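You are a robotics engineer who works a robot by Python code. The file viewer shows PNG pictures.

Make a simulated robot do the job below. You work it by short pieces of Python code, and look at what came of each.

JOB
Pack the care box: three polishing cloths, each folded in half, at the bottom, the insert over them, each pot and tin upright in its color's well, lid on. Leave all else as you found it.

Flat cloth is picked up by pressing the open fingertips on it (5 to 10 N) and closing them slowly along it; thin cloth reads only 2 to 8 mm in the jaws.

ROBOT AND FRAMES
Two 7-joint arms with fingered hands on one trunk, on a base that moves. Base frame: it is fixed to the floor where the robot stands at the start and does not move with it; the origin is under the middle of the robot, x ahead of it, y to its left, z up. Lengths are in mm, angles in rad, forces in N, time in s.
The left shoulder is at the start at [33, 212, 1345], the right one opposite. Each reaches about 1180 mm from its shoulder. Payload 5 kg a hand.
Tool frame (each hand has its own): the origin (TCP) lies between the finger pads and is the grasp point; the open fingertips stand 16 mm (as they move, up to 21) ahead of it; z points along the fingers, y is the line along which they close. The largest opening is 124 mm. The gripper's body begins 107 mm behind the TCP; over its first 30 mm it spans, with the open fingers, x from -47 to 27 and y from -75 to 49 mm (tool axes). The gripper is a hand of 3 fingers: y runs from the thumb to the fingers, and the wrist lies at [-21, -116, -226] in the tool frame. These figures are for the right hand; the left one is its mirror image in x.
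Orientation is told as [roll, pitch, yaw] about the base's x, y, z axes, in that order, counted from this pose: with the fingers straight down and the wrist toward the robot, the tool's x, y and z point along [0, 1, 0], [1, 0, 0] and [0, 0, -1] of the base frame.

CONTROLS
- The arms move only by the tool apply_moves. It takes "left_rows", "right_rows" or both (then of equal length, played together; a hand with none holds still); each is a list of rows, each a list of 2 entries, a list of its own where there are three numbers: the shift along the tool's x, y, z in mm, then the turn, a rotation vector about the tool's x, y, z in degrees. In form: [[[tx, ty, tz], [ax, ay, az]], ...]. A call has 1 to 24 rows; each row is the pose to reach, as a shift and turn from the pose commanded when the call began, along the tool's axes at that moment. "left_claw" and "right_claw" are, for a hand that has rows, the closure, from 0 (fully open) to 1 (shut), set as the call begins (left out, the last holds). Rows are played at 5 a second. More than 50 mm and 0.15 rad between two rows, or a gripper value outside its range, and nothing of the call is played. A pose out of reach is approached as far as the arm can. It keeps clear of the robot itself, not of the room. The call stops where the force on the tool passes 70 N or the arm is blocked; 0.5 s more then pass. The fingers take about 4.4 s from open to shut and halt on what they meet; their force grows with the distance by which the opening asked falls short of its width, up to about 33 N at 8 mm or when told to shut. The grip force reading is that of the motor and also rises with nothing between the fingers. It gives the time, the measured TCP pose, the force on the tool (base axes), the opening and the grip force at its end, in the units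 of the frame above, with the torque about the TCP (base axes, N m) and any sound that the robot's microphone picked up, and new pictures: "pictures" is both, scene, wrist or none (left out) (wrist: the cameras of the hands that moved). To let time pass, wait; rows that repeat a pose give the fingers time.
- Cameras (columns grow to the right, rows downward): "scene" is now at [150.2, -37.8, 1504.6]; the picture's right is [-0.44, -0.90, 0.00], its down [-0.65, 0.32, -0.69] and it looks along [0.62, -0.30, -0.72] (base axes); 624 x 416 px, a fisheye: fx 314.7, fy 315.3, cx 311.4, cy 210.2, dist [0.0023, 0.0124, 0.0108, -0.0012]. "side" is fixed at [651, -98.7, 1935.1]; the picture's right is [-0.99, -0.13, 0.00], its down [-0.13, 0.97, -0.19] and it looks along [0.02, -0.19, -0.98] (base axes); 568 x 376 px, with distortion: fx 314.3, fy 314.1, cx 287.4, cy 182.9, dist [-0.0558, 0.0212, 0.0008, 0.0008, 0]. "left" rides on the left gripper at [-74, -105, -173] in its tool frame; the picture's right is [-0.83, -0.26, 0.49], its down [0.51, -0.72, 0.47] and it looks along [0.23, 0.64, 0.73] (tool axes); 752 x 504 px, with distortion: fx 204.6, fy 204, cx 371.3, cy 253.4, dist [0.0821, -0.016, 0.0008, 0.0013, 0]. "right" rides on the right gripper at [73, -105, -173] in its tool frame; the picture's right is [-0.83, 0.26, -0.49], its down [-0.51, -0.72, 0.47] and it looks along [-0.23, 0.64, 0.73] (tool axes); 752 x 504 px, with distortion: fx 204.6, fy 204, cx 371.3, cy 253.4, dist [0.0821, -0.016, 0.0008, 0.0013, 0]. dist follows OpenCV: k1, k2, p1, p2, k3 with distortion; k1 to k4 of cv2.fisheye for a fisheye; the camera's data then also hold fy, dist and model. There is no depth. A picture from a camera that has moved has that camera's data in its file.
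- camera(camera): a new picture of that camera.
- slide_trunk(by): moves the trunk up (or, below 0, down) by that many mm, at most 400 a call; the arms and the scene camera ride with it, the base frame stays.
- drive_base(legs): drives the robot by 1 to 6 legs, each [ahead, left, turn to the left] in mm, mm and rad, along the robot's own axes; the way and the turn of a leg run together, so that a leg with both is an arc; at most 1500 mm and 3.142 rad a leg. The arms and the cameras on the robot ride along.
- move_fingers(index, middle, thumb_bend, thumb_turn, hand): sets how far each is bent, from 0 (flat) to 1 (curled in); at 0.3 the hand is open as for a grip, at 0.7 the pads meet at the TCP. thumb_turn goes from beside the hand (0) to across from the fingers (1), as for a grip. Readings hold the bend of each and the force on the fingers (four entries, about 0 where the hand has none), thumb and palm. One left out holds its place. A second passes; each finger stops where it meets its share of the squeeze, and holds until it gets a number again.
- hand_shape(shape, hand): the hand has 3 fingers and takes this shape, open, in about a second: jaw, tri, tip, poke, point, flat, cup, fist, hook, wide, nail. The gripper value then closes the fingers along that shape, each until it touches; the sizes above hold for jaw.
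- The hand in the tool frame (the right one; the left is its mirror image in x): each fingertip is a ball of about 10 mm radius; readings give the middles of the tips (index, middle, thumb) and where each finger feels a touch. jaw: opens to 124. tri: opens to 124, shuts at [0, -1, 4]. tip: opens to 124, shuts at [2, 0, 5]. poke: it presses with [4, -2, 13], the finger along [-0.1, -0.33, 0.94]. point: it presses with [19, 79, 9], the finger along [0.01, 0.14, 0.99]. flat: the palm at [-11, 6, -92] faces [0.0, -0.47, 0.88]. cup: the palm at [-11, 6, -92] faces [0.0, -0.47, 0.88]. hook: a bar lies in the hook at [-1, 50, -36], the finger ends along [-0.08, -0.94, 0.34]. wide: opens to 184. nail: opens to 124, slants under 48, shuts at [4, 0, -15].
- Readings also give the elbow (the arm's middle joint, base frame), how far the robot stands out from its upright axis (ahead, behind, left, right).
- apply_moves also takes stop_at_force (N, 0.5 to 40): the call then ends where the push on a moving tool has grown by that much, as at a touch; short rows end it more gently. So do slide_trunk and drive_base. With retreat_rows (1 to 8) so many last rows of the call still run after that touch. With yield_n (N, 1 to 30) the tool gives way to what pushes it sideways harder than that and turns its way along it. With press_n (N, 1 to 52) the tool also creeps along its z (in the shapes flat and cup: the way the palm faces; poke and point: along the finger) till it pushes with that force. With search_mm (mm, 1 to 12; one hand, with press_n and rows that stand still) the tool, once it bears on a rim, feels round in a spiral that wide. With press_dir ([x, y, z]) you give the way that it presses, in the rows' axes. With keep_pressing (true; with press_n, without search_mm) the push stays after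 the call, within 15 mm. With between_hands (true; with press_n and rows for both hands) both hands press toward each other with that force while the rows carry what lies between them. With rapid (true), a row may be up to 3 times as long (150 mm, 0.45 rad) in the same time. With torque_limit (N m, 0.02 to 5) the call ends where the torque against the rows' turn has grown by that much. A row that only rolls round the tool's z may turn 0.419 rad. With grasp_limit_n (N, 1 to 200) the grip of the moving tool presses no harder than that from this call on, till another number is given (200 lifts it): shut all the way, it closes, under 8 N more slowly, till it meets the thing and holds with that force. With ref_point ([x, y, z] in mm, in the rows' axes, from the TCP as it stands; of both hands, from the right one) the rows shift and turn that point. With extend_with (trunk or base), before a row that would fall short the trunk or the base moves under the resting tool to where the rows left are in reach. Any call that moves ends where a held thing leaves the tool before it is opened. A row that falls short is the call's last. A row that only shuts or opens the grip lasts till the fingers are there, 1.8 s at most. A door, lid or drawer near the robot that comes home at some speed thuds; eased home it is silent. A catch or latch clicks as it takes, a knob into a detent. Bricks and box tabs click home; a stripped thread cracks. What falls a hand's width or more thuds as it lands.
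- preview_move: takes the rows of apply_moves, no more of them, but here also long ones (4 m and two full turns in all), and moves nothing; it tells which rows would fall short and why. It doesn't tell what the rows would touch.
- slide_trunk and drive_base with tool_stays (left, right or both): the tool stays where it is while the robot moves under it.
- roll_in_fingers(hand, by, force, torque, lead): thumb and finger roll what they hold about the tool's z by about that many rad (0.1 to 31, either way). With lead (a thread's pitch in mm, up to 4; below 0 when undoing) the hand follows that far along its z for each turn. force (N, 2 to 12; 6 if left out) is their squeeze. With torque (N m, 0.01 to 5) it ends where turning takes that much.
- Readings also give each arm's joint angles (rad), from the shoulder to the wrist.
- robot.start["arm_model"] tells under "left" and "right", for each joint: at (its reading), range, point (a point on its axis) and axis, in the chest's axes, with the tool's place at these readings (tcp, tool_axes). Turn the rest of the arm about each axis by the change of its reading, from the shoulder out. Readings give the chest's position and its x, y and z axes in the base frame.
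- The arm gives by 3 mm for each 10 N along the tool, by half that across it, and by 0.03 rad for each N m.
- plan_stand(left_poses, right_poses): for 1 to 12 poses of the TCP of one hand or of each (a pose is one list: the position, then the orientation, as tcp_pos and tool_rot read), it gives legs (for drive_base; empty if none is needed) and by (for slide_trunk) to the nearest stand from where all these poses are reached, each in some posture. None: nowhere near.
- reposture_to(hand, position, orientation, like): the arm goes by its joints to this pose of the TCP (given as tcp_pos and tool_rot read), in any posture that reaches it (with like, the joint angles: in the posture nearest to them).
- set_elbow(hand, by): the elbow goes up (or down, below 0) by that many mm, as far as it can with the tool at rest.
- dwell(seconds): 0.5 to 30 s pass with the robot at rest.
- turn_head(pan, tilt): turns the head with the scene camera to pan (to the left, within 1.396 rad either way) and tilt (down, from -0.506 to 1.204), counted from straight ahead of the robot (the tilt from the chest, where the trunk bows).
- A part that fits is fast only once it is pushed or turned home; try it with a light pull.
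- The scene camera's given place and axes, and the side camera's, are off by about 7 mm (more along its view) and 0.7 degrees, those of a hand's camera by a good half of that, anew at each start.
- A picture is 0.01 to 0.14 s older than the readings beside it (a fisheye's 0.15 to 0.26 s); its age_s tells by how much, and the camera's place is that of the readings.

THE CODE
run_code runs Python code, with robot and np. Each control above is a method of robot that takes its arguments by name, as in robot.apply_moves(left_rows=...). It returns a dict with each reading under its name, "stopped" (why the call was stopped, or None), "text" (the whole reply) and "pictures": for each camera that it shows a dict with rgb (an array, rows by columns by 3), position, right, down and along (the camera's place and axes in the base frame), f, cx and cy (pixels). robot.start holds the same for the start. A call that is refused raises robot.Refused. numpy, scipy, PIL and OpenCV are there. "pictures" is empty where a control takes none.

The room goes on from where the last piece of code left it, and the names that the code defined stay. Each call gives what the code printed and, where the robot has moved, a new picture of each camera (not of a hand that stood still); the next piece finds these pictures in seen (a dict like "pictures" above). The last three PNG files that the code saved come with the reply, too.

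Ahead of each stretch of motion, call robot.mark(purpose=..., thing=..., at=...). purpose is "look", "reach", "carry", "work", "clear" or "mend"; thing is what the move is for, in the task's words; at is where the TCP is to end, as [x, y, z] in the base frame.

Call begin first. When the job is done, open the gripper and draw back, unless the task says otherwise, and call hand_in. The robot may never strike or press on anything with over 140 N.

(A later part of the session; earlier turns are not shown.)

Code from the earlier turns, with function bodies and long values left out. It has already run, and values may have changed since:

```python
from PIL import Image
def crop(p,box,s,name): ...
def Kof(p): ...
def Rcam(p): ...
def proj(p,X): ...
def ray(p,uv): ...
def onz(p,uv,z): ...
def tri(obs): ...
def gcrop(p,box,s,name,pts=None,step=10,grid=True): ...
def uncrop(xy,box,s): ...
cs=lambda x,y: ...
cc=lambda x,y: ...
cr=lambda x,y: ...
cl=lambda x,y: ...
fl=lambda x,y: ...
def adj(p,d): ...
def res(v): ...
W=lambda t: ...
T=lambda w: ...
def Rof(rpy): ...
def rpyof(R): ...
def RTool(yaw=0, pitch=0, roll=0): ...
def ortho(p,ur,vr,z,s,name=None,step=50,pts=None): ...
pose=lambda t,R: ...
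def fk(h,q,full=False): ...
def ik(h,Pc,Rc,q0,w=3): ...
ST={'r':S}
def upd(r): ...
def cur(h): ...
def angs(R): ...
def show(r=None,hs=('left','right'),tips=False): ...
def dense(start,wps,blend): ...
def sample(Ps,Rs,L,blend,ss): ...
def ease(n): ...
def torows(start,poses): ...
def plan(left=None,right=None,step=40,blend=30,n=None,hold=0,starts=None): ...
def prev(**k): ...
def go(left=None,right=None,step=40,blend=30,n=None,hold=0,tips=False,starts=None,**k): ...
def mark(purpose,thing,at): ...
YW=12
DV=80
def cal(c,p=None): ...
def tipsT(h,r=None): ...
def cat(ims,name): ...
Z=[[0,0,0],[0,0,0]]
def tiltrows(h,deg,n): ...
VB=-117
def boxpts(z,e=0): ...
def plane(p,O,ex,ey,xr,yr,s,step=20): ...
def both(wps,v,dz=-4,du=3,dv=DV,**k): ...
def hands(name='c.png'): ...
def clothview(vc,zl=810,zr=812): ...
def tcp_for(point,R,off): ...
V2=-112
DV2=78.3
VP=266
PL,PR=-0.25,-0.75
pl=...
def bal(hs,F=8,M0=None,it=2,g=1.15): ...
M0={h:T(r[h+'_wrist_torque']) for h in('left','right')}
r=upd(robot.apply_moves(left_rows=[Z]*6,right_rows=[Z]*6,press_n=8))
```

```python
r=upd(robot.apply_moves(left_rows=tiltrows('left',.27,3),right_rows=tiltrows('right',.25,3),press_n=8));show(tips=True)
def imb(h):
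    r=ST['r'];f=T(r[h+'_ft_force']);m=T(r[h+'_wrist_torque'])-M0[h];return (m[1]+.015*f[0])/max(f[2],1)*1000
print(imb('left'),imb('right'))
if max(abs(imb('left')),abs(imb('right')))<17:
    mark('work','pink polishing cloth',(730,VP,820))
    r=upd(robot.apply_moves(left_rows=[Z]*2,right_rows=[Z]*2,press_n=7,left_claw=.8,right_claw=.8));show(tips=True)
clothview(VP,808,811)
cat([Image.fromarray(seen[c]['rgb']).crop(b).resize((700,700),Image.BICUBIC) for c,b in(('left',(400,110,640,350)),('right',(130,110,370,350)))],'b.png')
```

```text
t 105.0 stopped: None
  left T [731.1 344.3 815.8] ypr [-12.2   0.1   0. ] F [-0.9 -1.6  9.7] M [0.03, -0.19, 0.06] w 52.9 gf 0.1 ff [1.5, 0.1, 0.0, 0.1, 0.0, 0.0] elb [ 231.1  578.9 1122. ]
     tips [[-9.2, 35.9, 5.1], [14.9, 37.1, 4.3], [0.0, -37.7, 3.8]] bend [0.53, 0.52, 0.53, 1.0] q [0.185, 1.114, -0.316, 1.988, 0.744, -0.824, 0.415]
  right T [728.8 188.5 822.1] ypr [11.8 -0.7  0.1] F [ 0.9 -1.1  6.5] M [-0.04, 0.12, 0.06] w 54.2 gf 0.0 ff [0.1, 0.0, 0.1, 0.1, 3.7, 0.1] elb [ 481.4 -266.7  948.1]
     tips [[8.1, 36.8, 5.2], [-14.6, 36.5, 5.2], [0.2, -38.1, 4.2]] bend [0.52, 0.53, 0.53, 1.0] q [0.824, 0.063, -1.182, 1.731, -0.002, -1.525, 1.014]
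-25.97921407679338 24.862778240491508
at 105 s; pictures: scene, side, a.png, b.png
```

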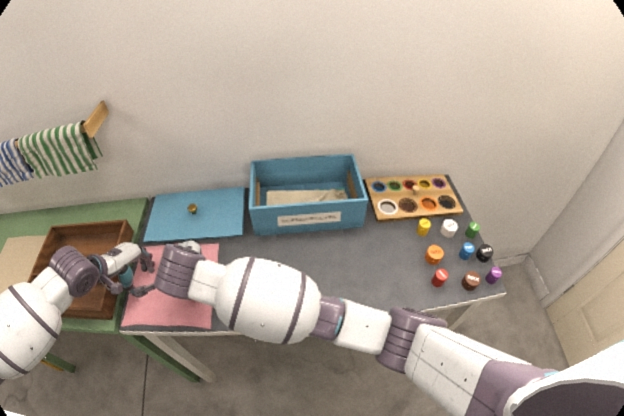

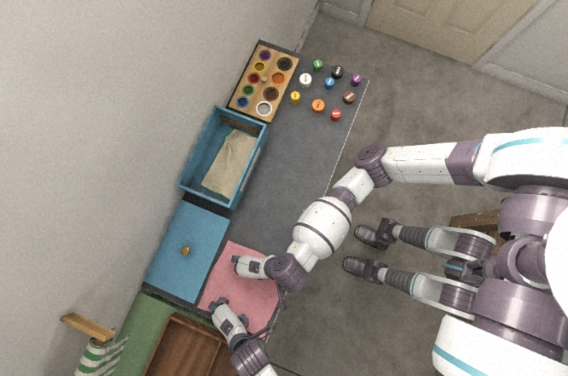

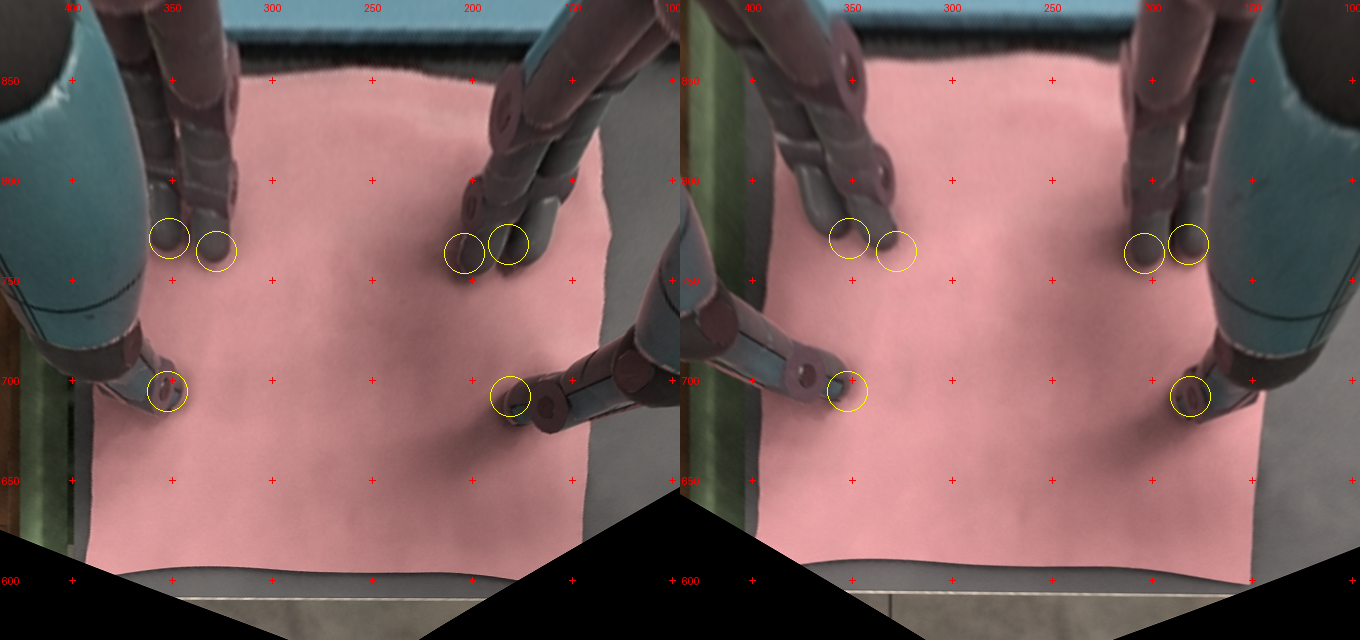

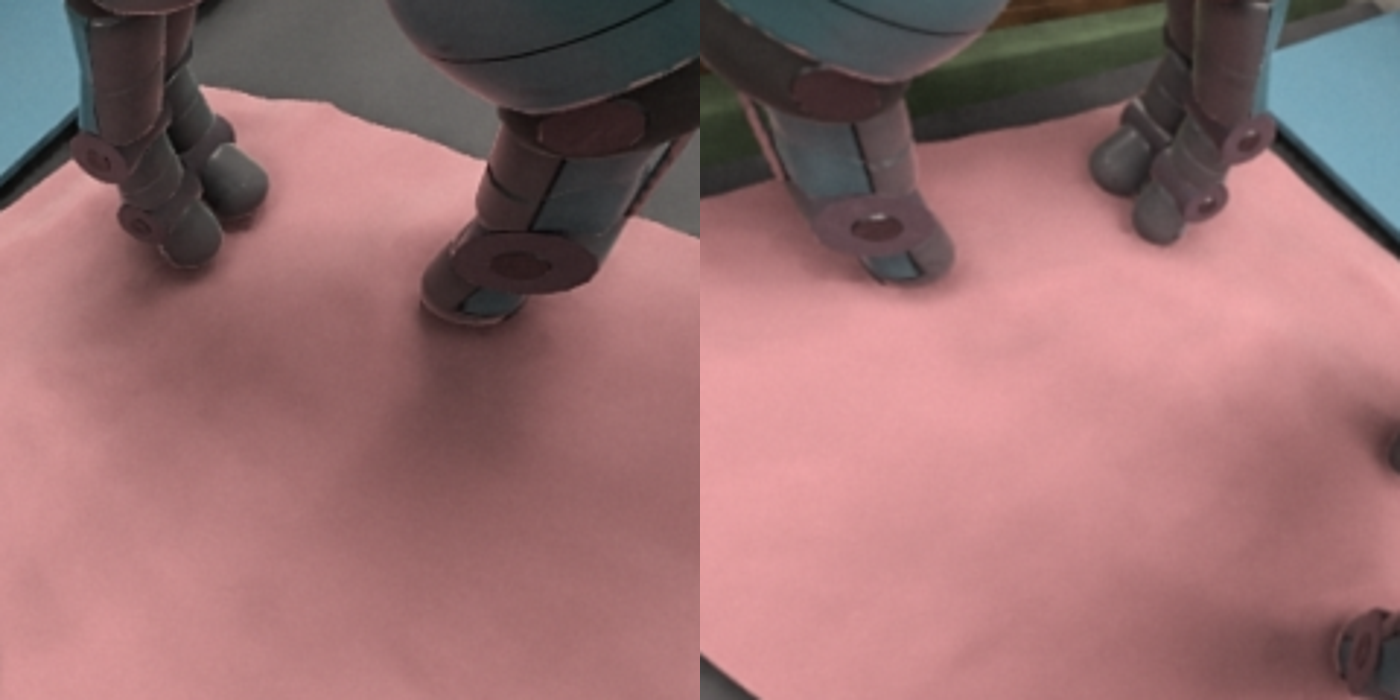

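```python
mark('work','pink polishing cloth',(730,VP,820))
r=upd(robot.apply_moves(left_rows=tiltrows('left',-.16,2),right_rows=tiltrows('right',.1,2),press_n=8));show();print(imb('left'),imb('right'))
r=upd(robot.apply_moves(left_rows=[Z]*2,right_rows=[Z]*2,press_n=7,left_claw=.8,right_claw=.8));show(tips=True)
clothview(VP,808,811)
cat([Image.fromarray(seen[c]['rgb']).crop(b).resize((700,700),Image.BICUBIC) for c,b in(('left',(400,110,640,350)),('right',(130,110,370,350)))],'b.png')
```

```text
t 105.9 stopped: None
  left T [731.  344.3 815.5] ypr [-12.2   0.4   0.1] F [-0.5 -1.5  6.9] M [0.11, 0.08, 0.06] w 55.4 gf 0.0 ff [0.0, 0.0, 0.0, 0.0, 0.0, 0.1] elb [ 232.3  578.1 1121.9]
  right T [728.7 188.  822. ] ypr [11.7 -0.7  0.1] F [ 0.4 -1.3  9.1] M [-0.05, 0.17, -0.03] w 54.8 gf 0.1 ff [0.1, 0.0, 0.0, 0.1, 5.1, 0.0] elb [ 481.4 -266.7  946.9]
3.6295487990518973 22.32354986118811
t 107.6 stopped: None
  left T [731.2 344.6 813.6] ypr [-12.3   0.1  -0. ] F [ 1.2 -0.6  1.7] M [0.03, 0.05, -0.02] w 21.4 gf 6.3 ff [0.0, 0.0, 0.0, 0.0, 0.1, 0.1] elb [ 231.3  578.7 1121. ]
     tips [[-8.8, 13.6, 2.4], [16.0, 16.2, 3.2], [-0.5, -11.2, -0.4]] bend [0.7, 0.67, 0.64, 1.0] q [0.183, 1.114, -0.318, 1.986, 0.744, -0.822, 0.414]
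  right T [729.4 188.9 822. ] ypr [11.8 -0.9 -0.1] F [2.2 1.2 4.1] M [0.02, -0.13, -0.05] w 20.2 gf 2.9 ff [0.0, 0.1, 0.0, 0.1, 0.0, 0.0] elb [ 481.3 -265.6  946.9]
     tips [[7.4, 18.1, 4.6], [-14.5, 16.3, 4.0], [-0.4, -15.4, 1.4]] bend [0.65, 0.66, 0.63, 1.0] q [0.824, 0.061, -1.183, 1.731, -0.007, -1.527, 1.016]
at 108 s; pictures: scene, right, left, side, a.png, b.png
```

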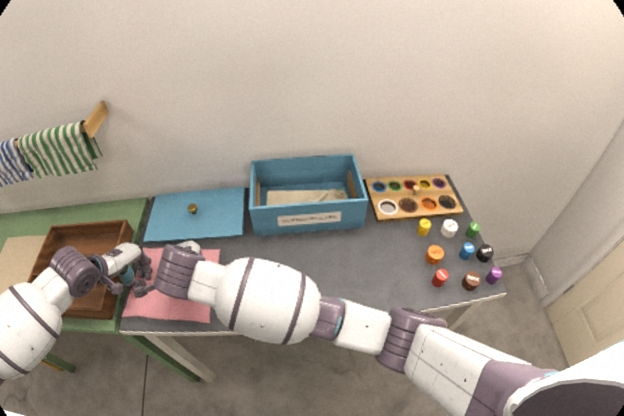

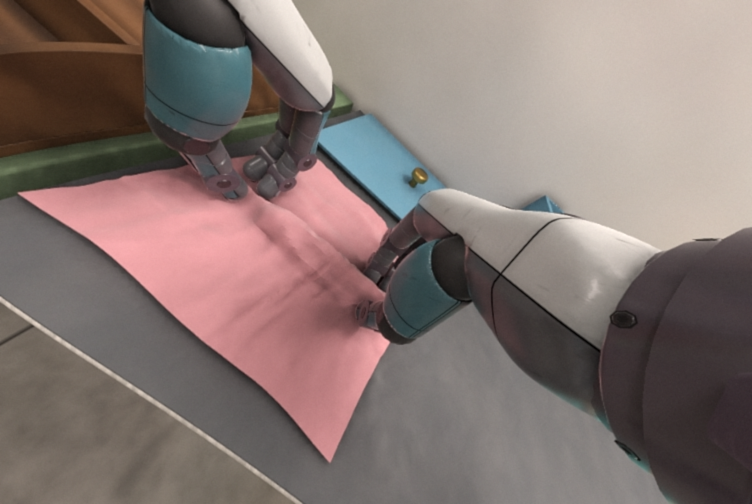

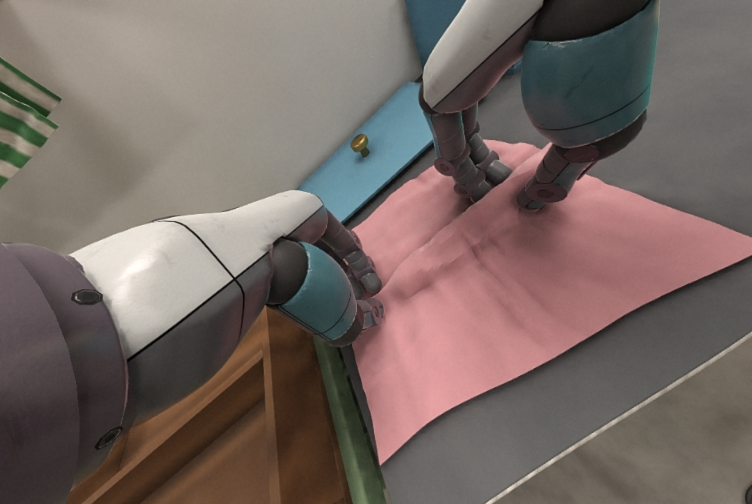

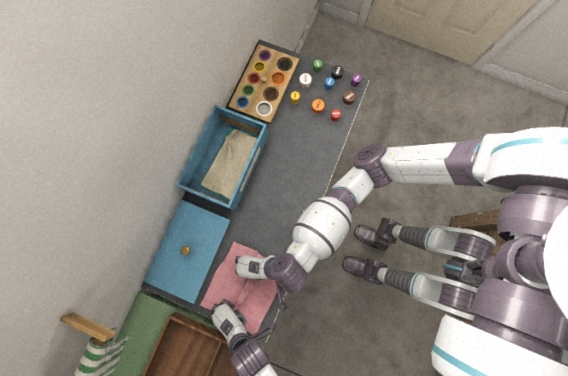

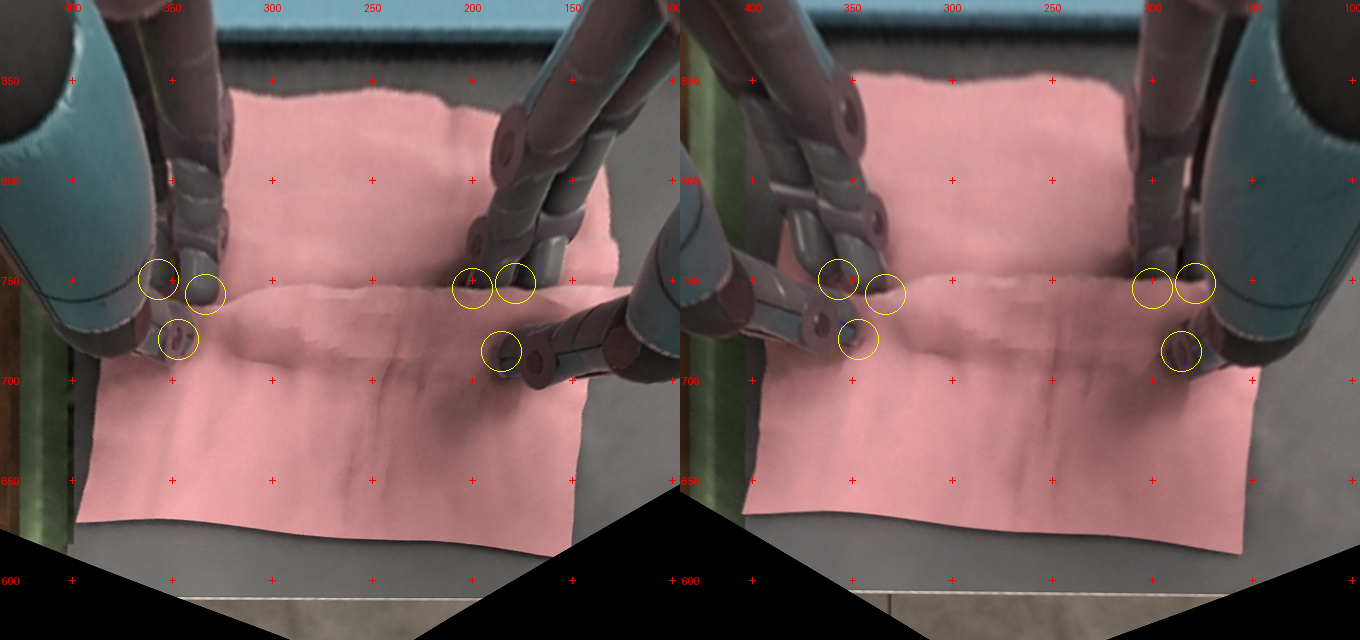

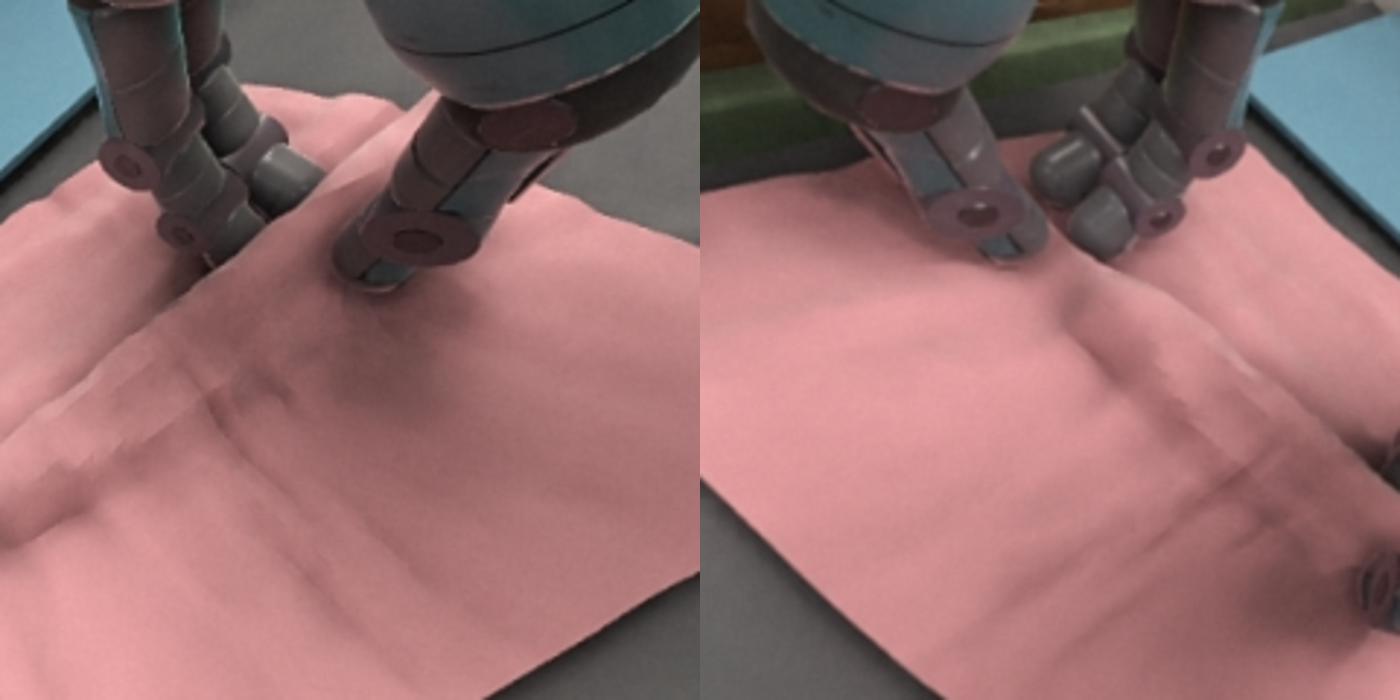

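```python
cat([Image.fromarray(seen[c]['rgb']).crop(b).resize((700,700),Image.BICUBIC) for c,b in(('left',(325,235,435,345)),('right',(190,125,300,235)))],'b.png')
```

```text
at 108 s; pictures: b.png
```

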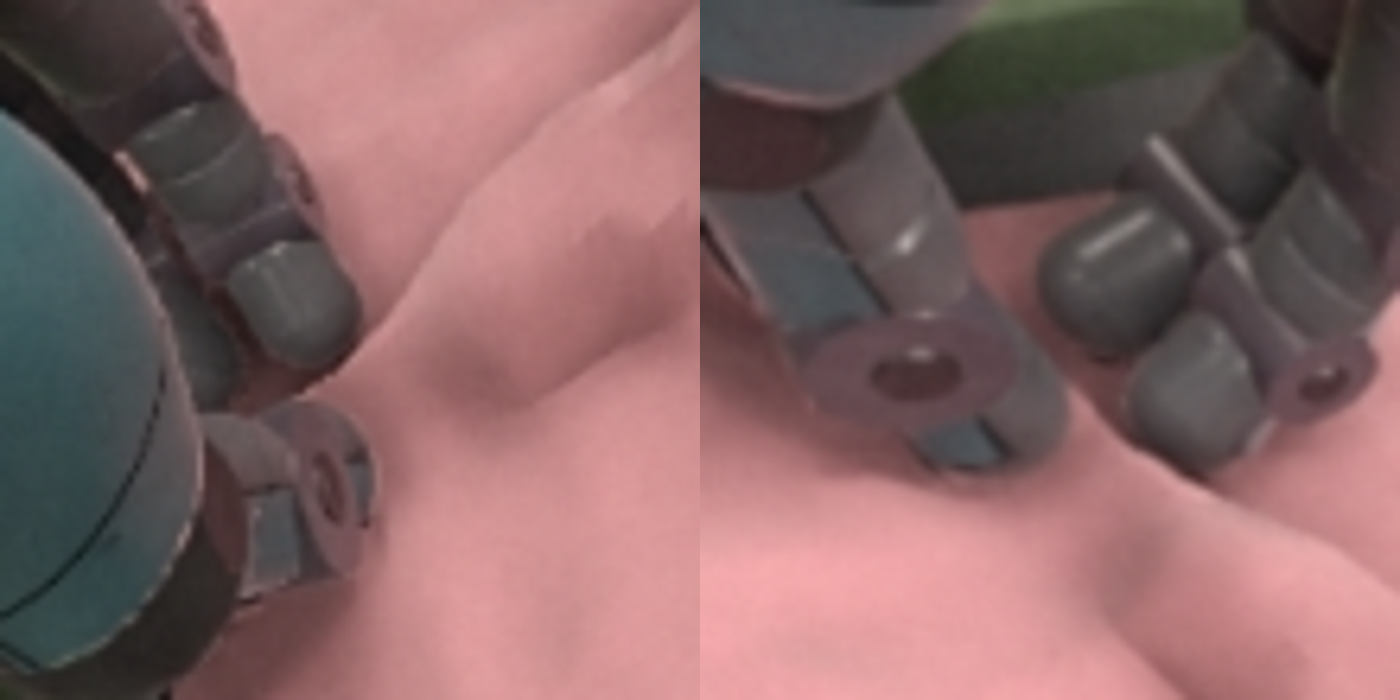

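```python
mark('mend','pink polishing cloth',(739,VP+DV-2,816))
Rl=RTool(-YW,0.25);v=VP+DV-2
pl=torows(cur('left'),[(np.array(p),Rl) for p in [(731,v,818),(732,v,823),(734,v,827),(737,v,829),(739,v,829),(739,v,828),(739,v,827)]])
r=upd(robot.apply_moves(left_rows=pl,right_rows=[Z]*7,left_claw=0.63,right_claw=1,grasp_limit_n=14));show(tips=True)
clothview(VP,808,811)
cat([Image.fromarray(seen[c]['rgb']).crop(b).resize((700,700),Image.BICUBIC) for c,b in(('left',(330,130,590,390)),('right',(160,110,420,370)))],'b.png')
```

```text
t 109.8 stopped: None
  left T [739.1 344.4 826.3] ypr [-12.2   0.2  -0. ] F [ 0.3 -0.3  0.3] M [0.06, 0.08, 0.02] w 42.4 gf 0.0 ff [0.0, 0.0, 0.0, 0.0, 0.0, 0.0] elb [ 237.3  579.3 1122.9]
     tips [[-9.6, 31.4, 5.3], [15.3, 31.7, 5.3], [0.4, -33.9, 3.9]] bend [0.55, 0.55, 0.56, 1.0] q [0.211, 1.117, -0.319, 1.99, 0.763, -0.848, 0.408]
  right T [729.6 188.6 821.7] ypr [11.7 -0.6  0.1] F [2.3 1.1 5. ] M [-0.01, -0.08, -0.05] w 6.9 gf 14.0 ff [0.0, 0.1, 0.1, 0.0, 0.1, 0.0] elb [ 481.7 -266.5  947. ]
     tips [[9.1, 10.0, 4.4], [-16.2, 8.8, 3.6], [0.8, -8.4, 0.9]] bend [0.7, 0.7, 0.68, 1.0] q [0.824, 0.063, -1.18, 1.733, -0.002, -1.525, 1.016]
at 110 s; pictures: scene, right, left, side, a.png, b.png
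```

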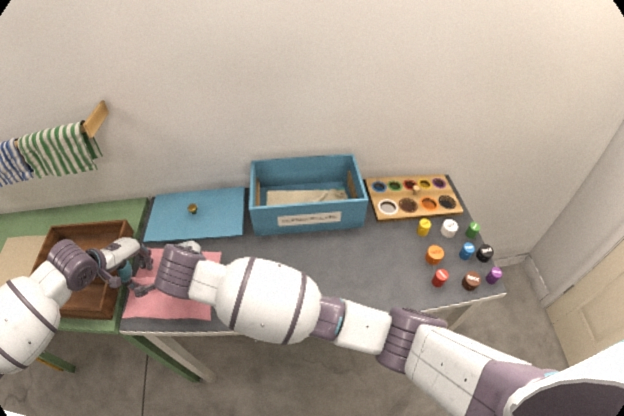

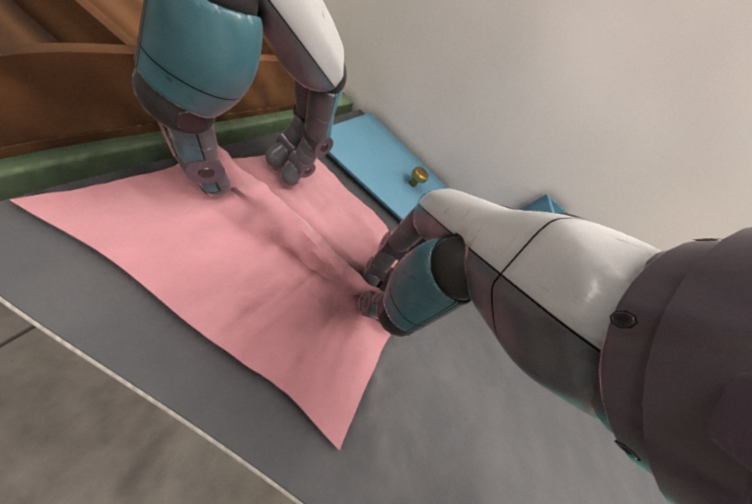

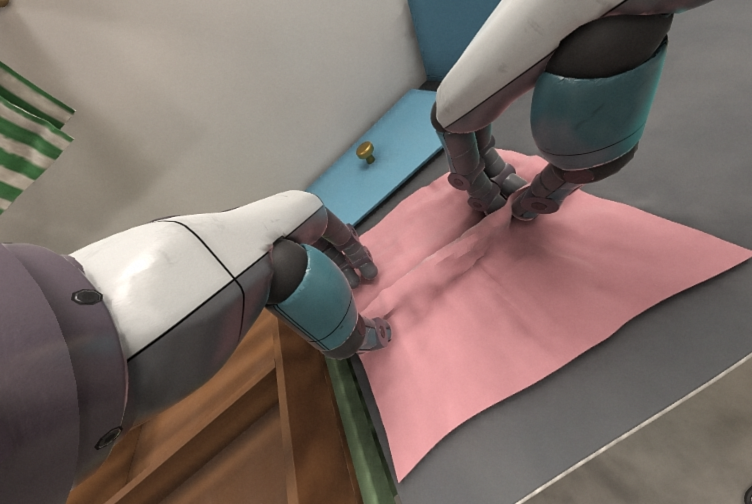

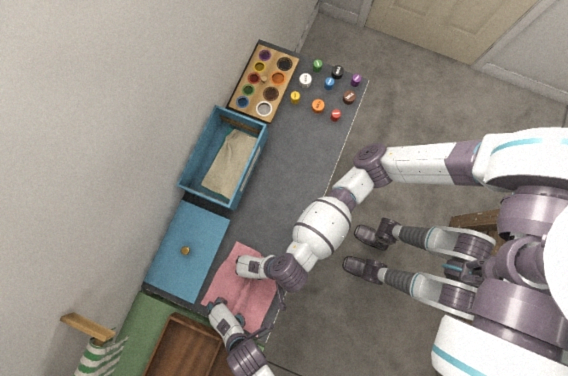

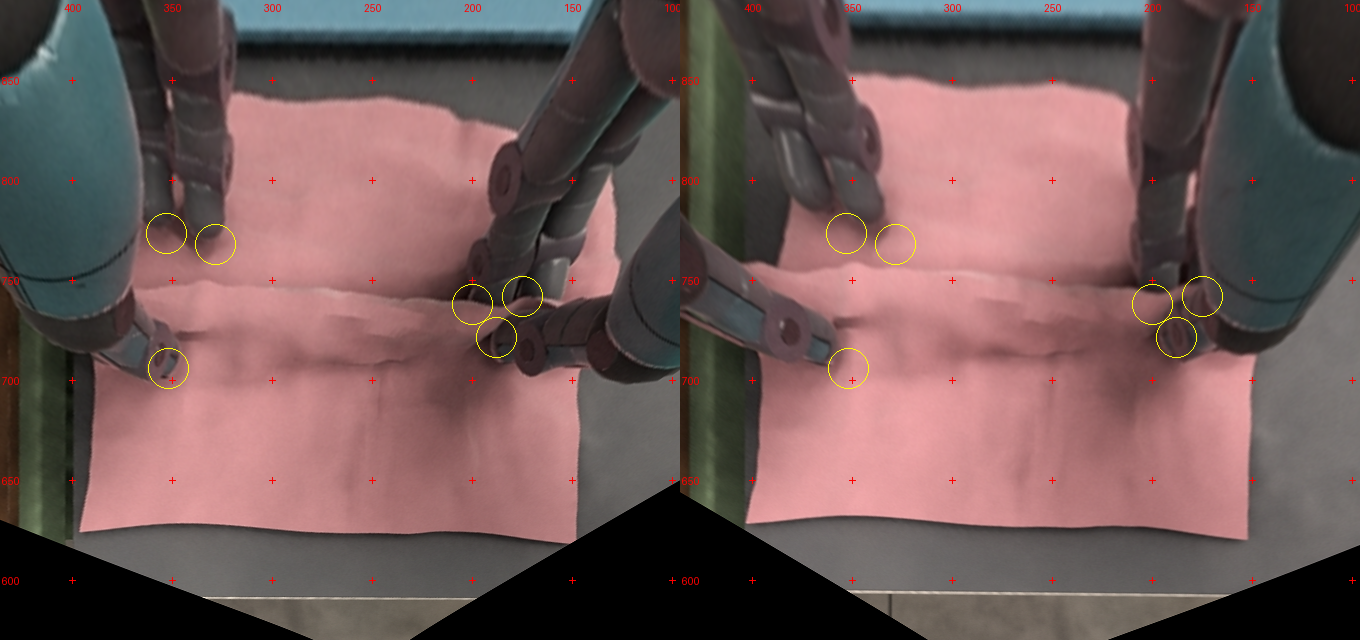

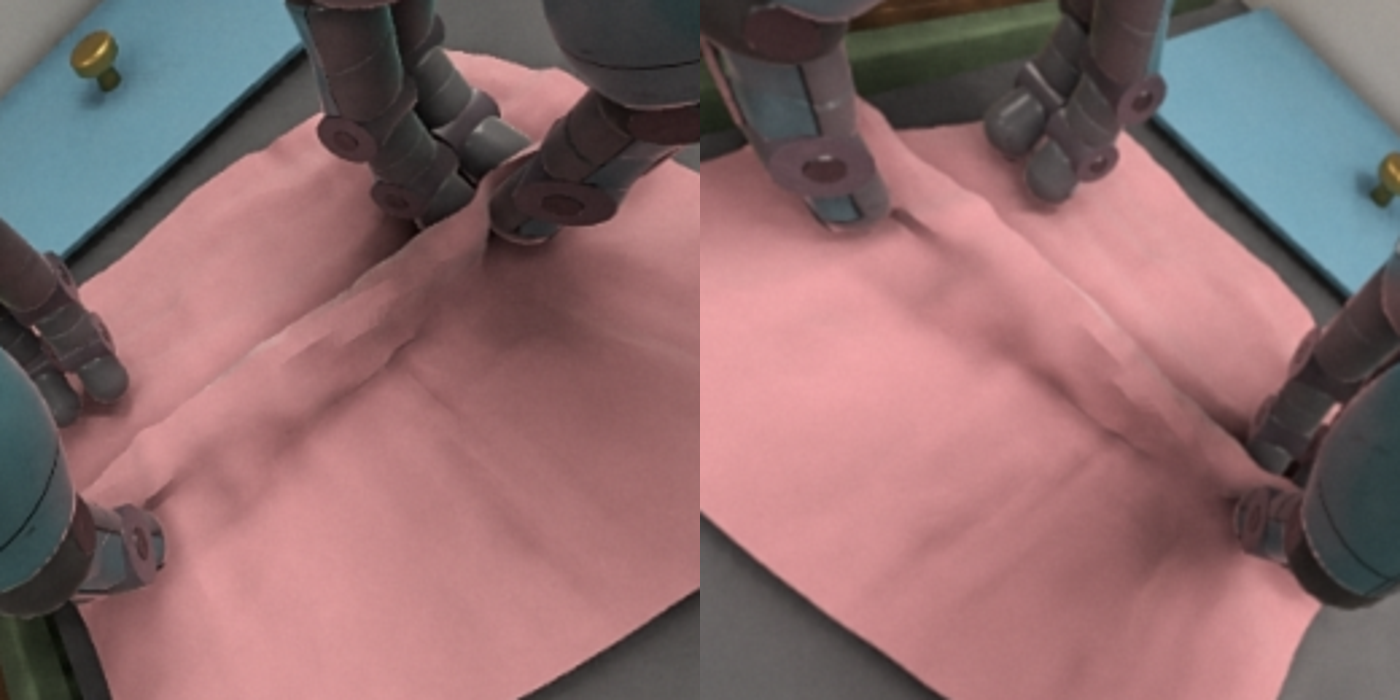

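```python
M0['left']=T(ST['r']['left_wrist_torque'])
p,Rl=cur('left')
r=upd(robot.apply_moves(left_rows=torows((p,Rl),[(p+[-1,0,-3],Rl),(p+[-1.5,0,-6],Rl)]+[(p+[-1.5,0,-7],Rl)]*4),press_n=8));show(hs=['left'],tips=True);print(imb('left'))
if abs(imb('left'))>22:
    bal(['left'],8,M0,it=1,g=.8);print(imb('left'))
r=upd(robot.apply_moves(left_rows=[Z]*2,press_n=8,left_claw=.74));show(hs=['left'],tips=True);print(imb('left'))
clothview(VP,808,811)
cat([Image.fromarray(seen[c]['rgb']).crop(b).resize((700,700),Image.BICUBIC) for c,b in(('left',(310,220,450,360)),('right',(180,110,320,250)))],'b.png')
```

```text
t 111.4 stopped: None
  left T [737.2 344.  815.5] ypr [-12.2   0.4   0.1] F [0.3 0.1 8.2] M [0.17, 0.28, 0.06] w 46.4 gf 0.1 ff [0.1, 0.1, 0.0, 0.0, 0.0, 0.1] elb [ 236.   575.9 1118. ]
     tips [[-7.9, 32.4, 4.9], [16.3, 32.5, 4.7], [0.4, -33.9, 3.9]] bend [0.55, 0.55, 0.55, 1.0] q [0.209, 1.105, -0.328, 1.976, 0.75, -0.84, 0.403]
25.16327155716754
tilt {'left': 0.16507106141501907}
t 112.1 stopped: None
  left T [737.8 343.6 815.7] ypr [-11.7   0.4  -0.1] F [-0.6  0.4  8.8] M [0.0, 0.0, 0.02] w 45.1 gf 0.0 ff [5.4, 0.0, 0.0, 0.0, 0.1, 0.0] elb [ 236.1  576.  1115.9]
-9.903574663161741
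t 113.6 stopped: None
  left T [738.4 343.5 814.1] ypr [-11.8   0.3  -0.1] F [ 2.2 -1.7  7.6] M [0.05, 0.04, -0.02] w 25.0 gf 2.3 ff [2.3, 0.0, 0.0, 0.0, 0.2, 0.1] elb [ 236.2  575.  1114.9]
     tips [[-8.0, 16.9, 4.3], [14.8, 22.1, 3.1], [-1.4, -16.1, 2.0]] bend [0.66, 0.63, 0.63, 1.0] q [0.209, 1.098, -0.326, 1.974, 0.745, -0.84, 0.41]
-0.14780123412055213
at 114 s; pictures: scene, left, side, a.png, b.png
```

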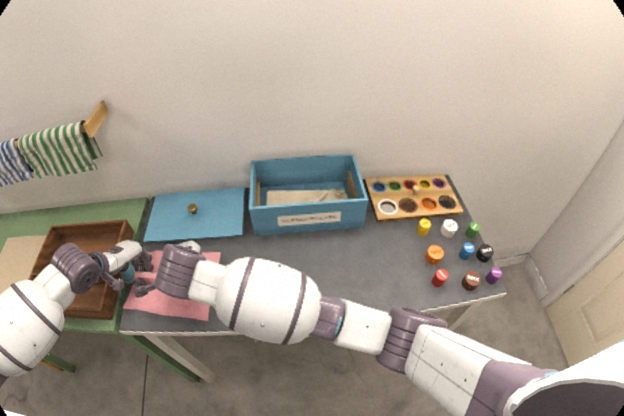

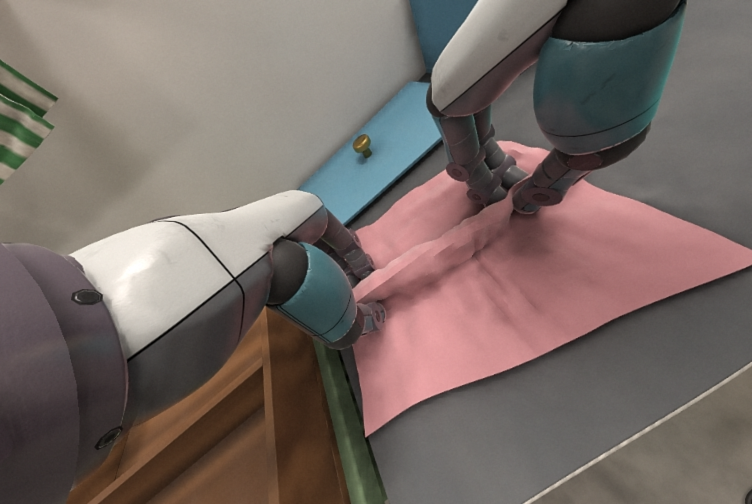

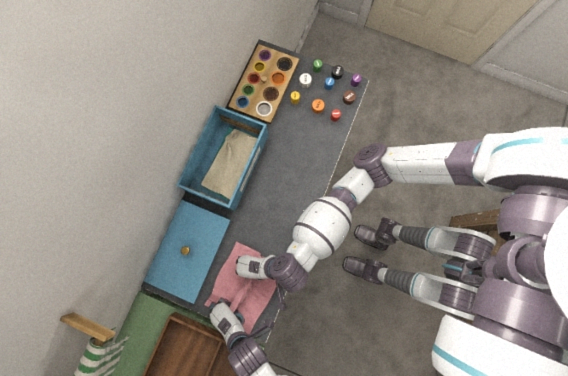

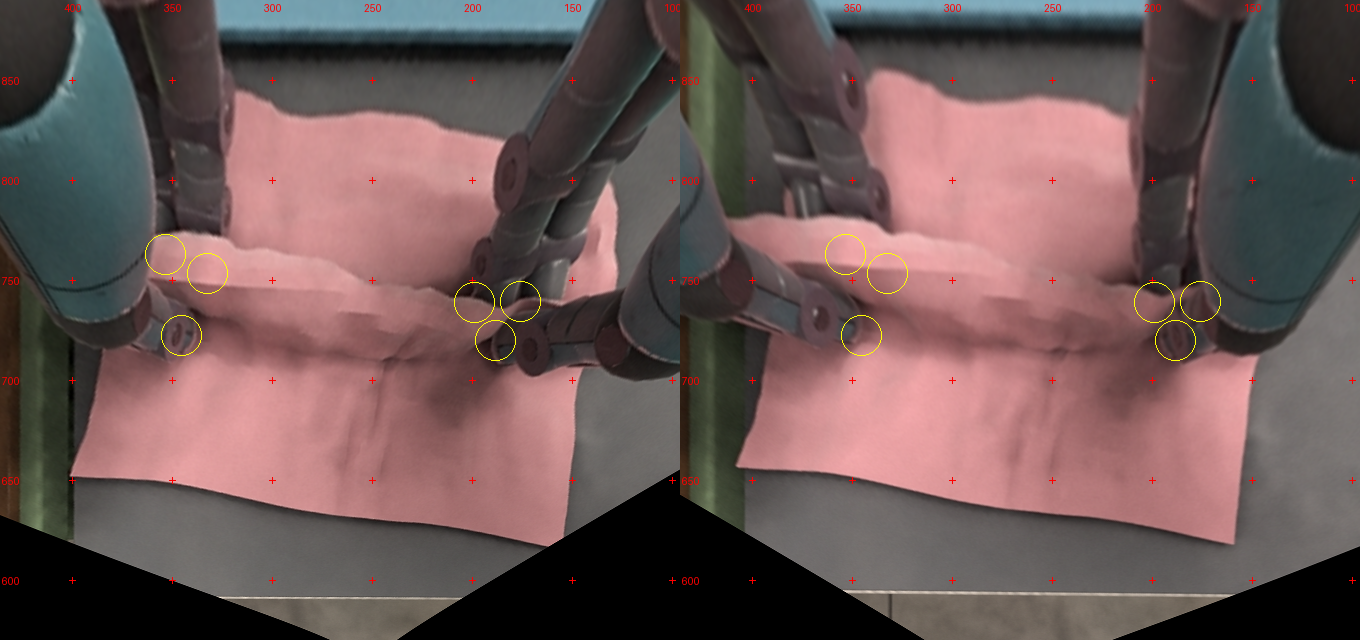

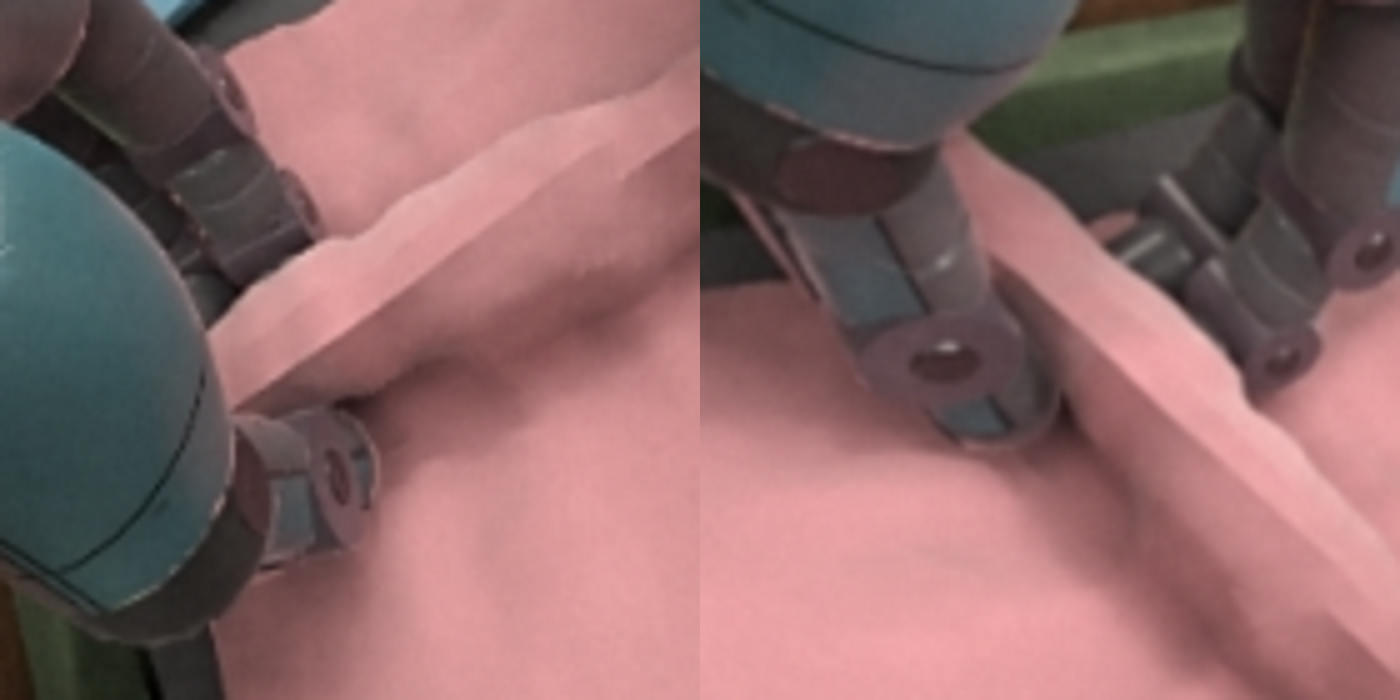

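```python
r=upd(robot.apply_moves(left_rows=[Z],press_n=6,left_claw=1,grasp_limit_n=14));show(tips=True)
mark('carry','pink polishing cloth',(790,VB,985))
pl_,_=cur('left');pr_,_=cur('right')
r=go(left=[(pl_+[-2,1,42],RTool(-YW))],right=[(pr_+[2,0,40],RTool(YW))],step=14,tips=True)
clothview(VP,808,811);hands()
```

```text
t 114.9 stopped: None
  left T [738.  344.1 813.8] ypr [-11.8   0.5  -0. ] F [ 2.3 -1.1  3.6] M [0.04, 0.02, 0.04] w 15.8 gf 14.2 ff [1.7, 0.0, 0.0, 0.0, 0.0, 0.0] elb [ 236.4  575.  1116. ]
     tips [[-9.5, 11.5, 2.4], [15.1, 14.2, 2.5], [-1.4, -6.7, -0.3]] bend [0.7, 0.68, 0.65, 1.0] q [0.209, 1.1, -0.326, 1.974, 0.745, -0.843, 0.41]
  right T [728.6 188.8 821.9] ypr [11.8 -0.6  0.2] F [0.5 1.8 4.7] M [0.02, -0.09, -0.02] w 6.3 gf 14.1 ff [0.1, 0.0, 0.0, 0.1, 0.1, 0.1] elb [ 481.7 -266.5  947. ]
     tips [[7.6, 11.7, 3.9], [-14.7, 7.7, 4.1], [1.2, -8.9, 1.2]] bend [0.7, 0.7, 0.68, 1.0] q [0.824, 0.063, -1.18, 1.733, -0.002, -1.525, 1.014]
t 116.5 stopped: None
  left T [735.6 345.4 854. ] ypr [-12.2  -0.1   0.1] F [ 0.2 -0.1  0.4] M [0.03, 0.08, 0.0] w 4.6 gf 14.4 ff [0.0, 0.0, 0.0, 0.0, 0.0, 0.1] elb [ 235.9  589.1 1143. ]
     tips [[-8.5, 9.7, 4.8], [14.8, 9.2, 3.6], [-0.8, -8.4, 1.9]] bend [0.7, 0.71, 0.69, 1.0] q [0.195, 1.161, -0.284, 2.035, 0.789, -0.862, 0.435]
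  right T [730.5 188.8 859.7] ypr [11.8  0.1 -0.3] F [-0.1  0.6  0.2] M [-0.09, -0.0, -0.04] w 6.3 gf 14.4 ff [0.0, 0.0, 0.0, 0.0, 0.1, 0.0] elb [ 492.7 -257.5  955.1]
     tips [[7.6, 11.7, 3.9], [-14.7, 7.7, 4.1], [1.2, -8.9, 1.2]] bend [0.7, 0.7, 0.68, 1.0] q [0.85, 0.044, -1.15, 1.773, 0.028, -1.607, 0.983]
at 117 s; pictures: scene, right, left, side, a.png, c.png
```

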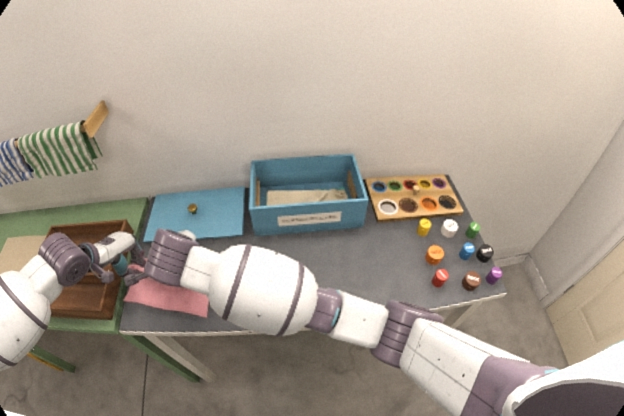

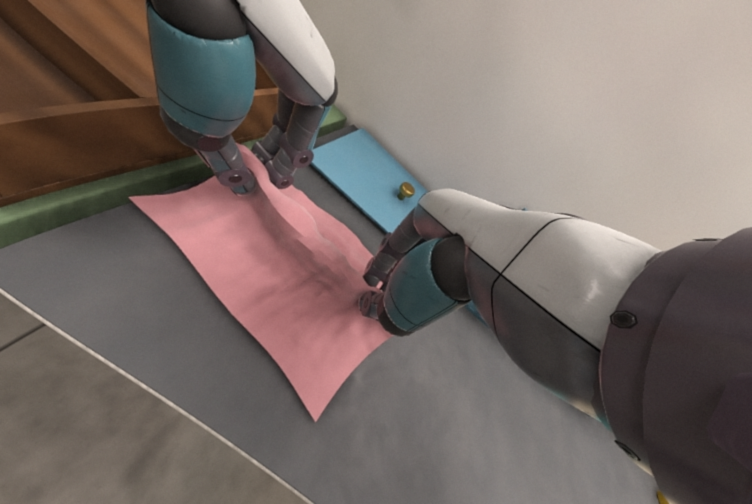

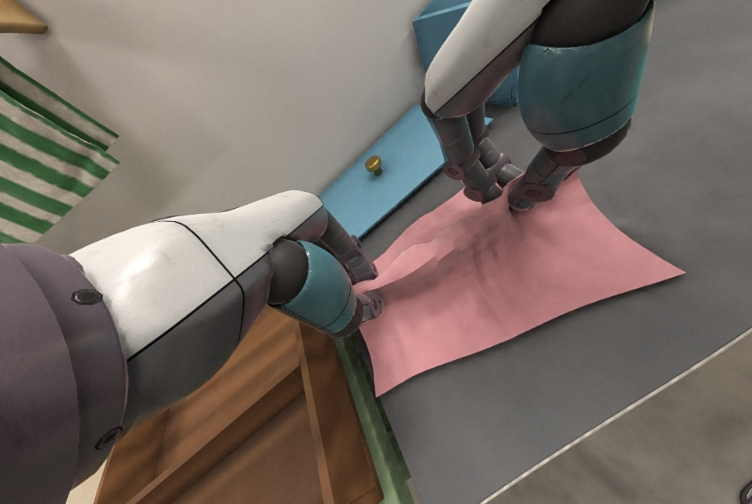

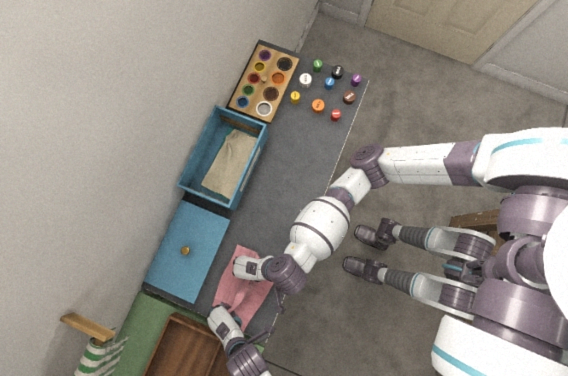

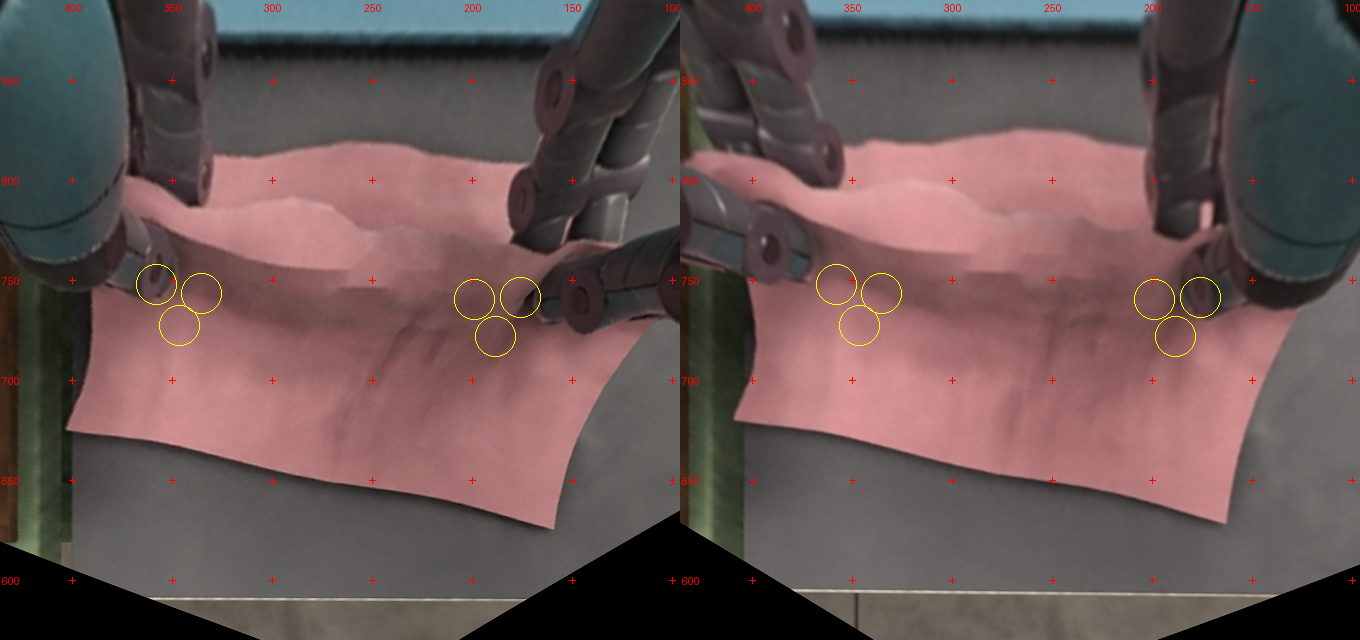

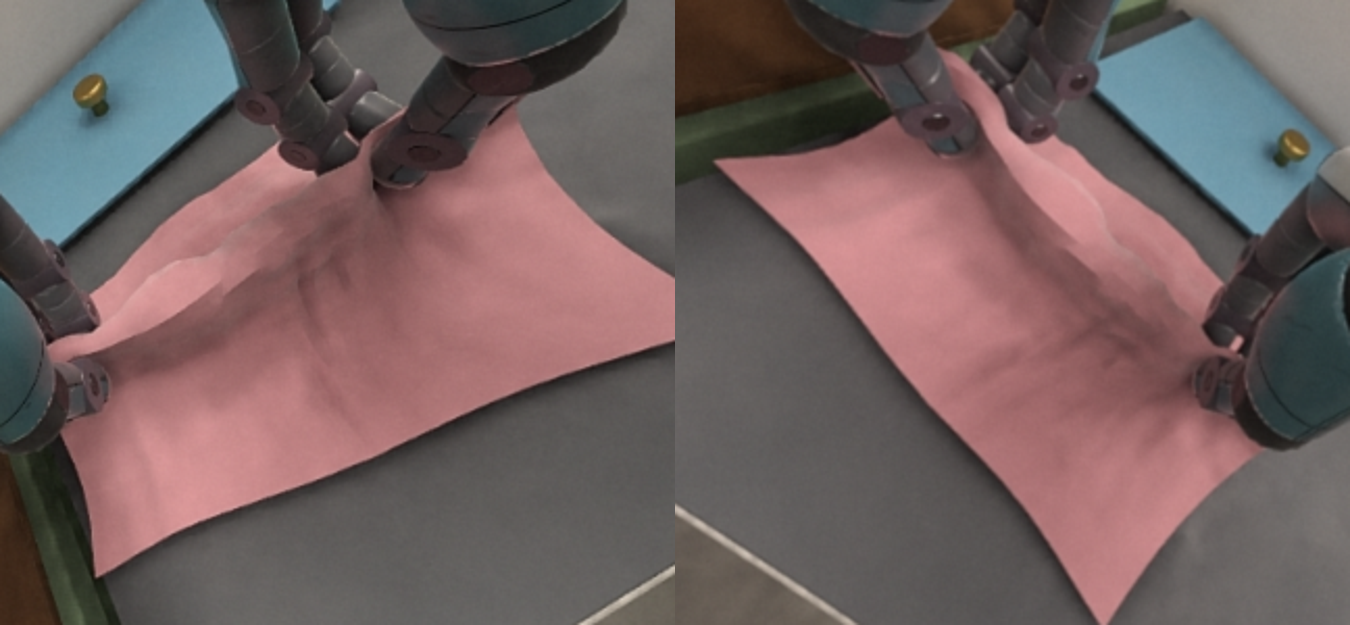

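```python
V3=-117;DV3=77.8
r=go(left=[((735,345,950),RTool(-YW)),((760,100,975),RTool(-YW)),((790,V3+DV3+1,976),RTool(-YW))],right=[((731,188.5,958),RTool(YW)),((758,-56.6,985),RTool(YW)),((790,V3-DV3,986),RTool(YW))],step=28,blend=50,tips=True)
hands()
crop(robot.camera(camera='scene')['pictures']['scene'],(230,140,400,270),6,'b.png')
```

```text
t 121.2 stopped: None
  left T [790.6 -38.3 977.1] ypr [-12.3   0.   -0.1] F [ 0.5 -0.1  0. ] M [0.02, 0.1, -0.01] w 4.0 gf 14.3 ff [0.0, 0.0, 0.0, 0.0, 0.0, 0.1] elb [481.4 344.7 995.9]
     tips [[-8.5, 9.7, 4.8], [15.9, 8.8, 2.9], [-0.8, -8.4, 1.9]] bend [0.7, 0.71, 0.69, 1.0] q [0.855, 0.461, -0.775, 2.124, 0.384, -1.655, 0.733]
  right T [ 791.2 -194.7  985.2] ypr [12.   0.3 -0.1] F [-0.2  0.4 -0.1] M [-0.05, -0.03, -0.03] w 4.2 gf 14.0 ff [0.1, 0.0, 0.0, 0.1, 0.0, 0.0] elb [ 437.9 -566.8 1042.9]
     tips [[8.0, 9.5, 5.8], [-14.7, 7.7, 4.1], [-0.2, -8.2, 2.2]] bend [0.7, 0.7, 0.68, 1.0] q [0.824, 0.717, -0.681, 2.178, 0.569, -1.527, 0.702]
at 121 s; pictures: scene, right, left, side, c.png, b.png
```

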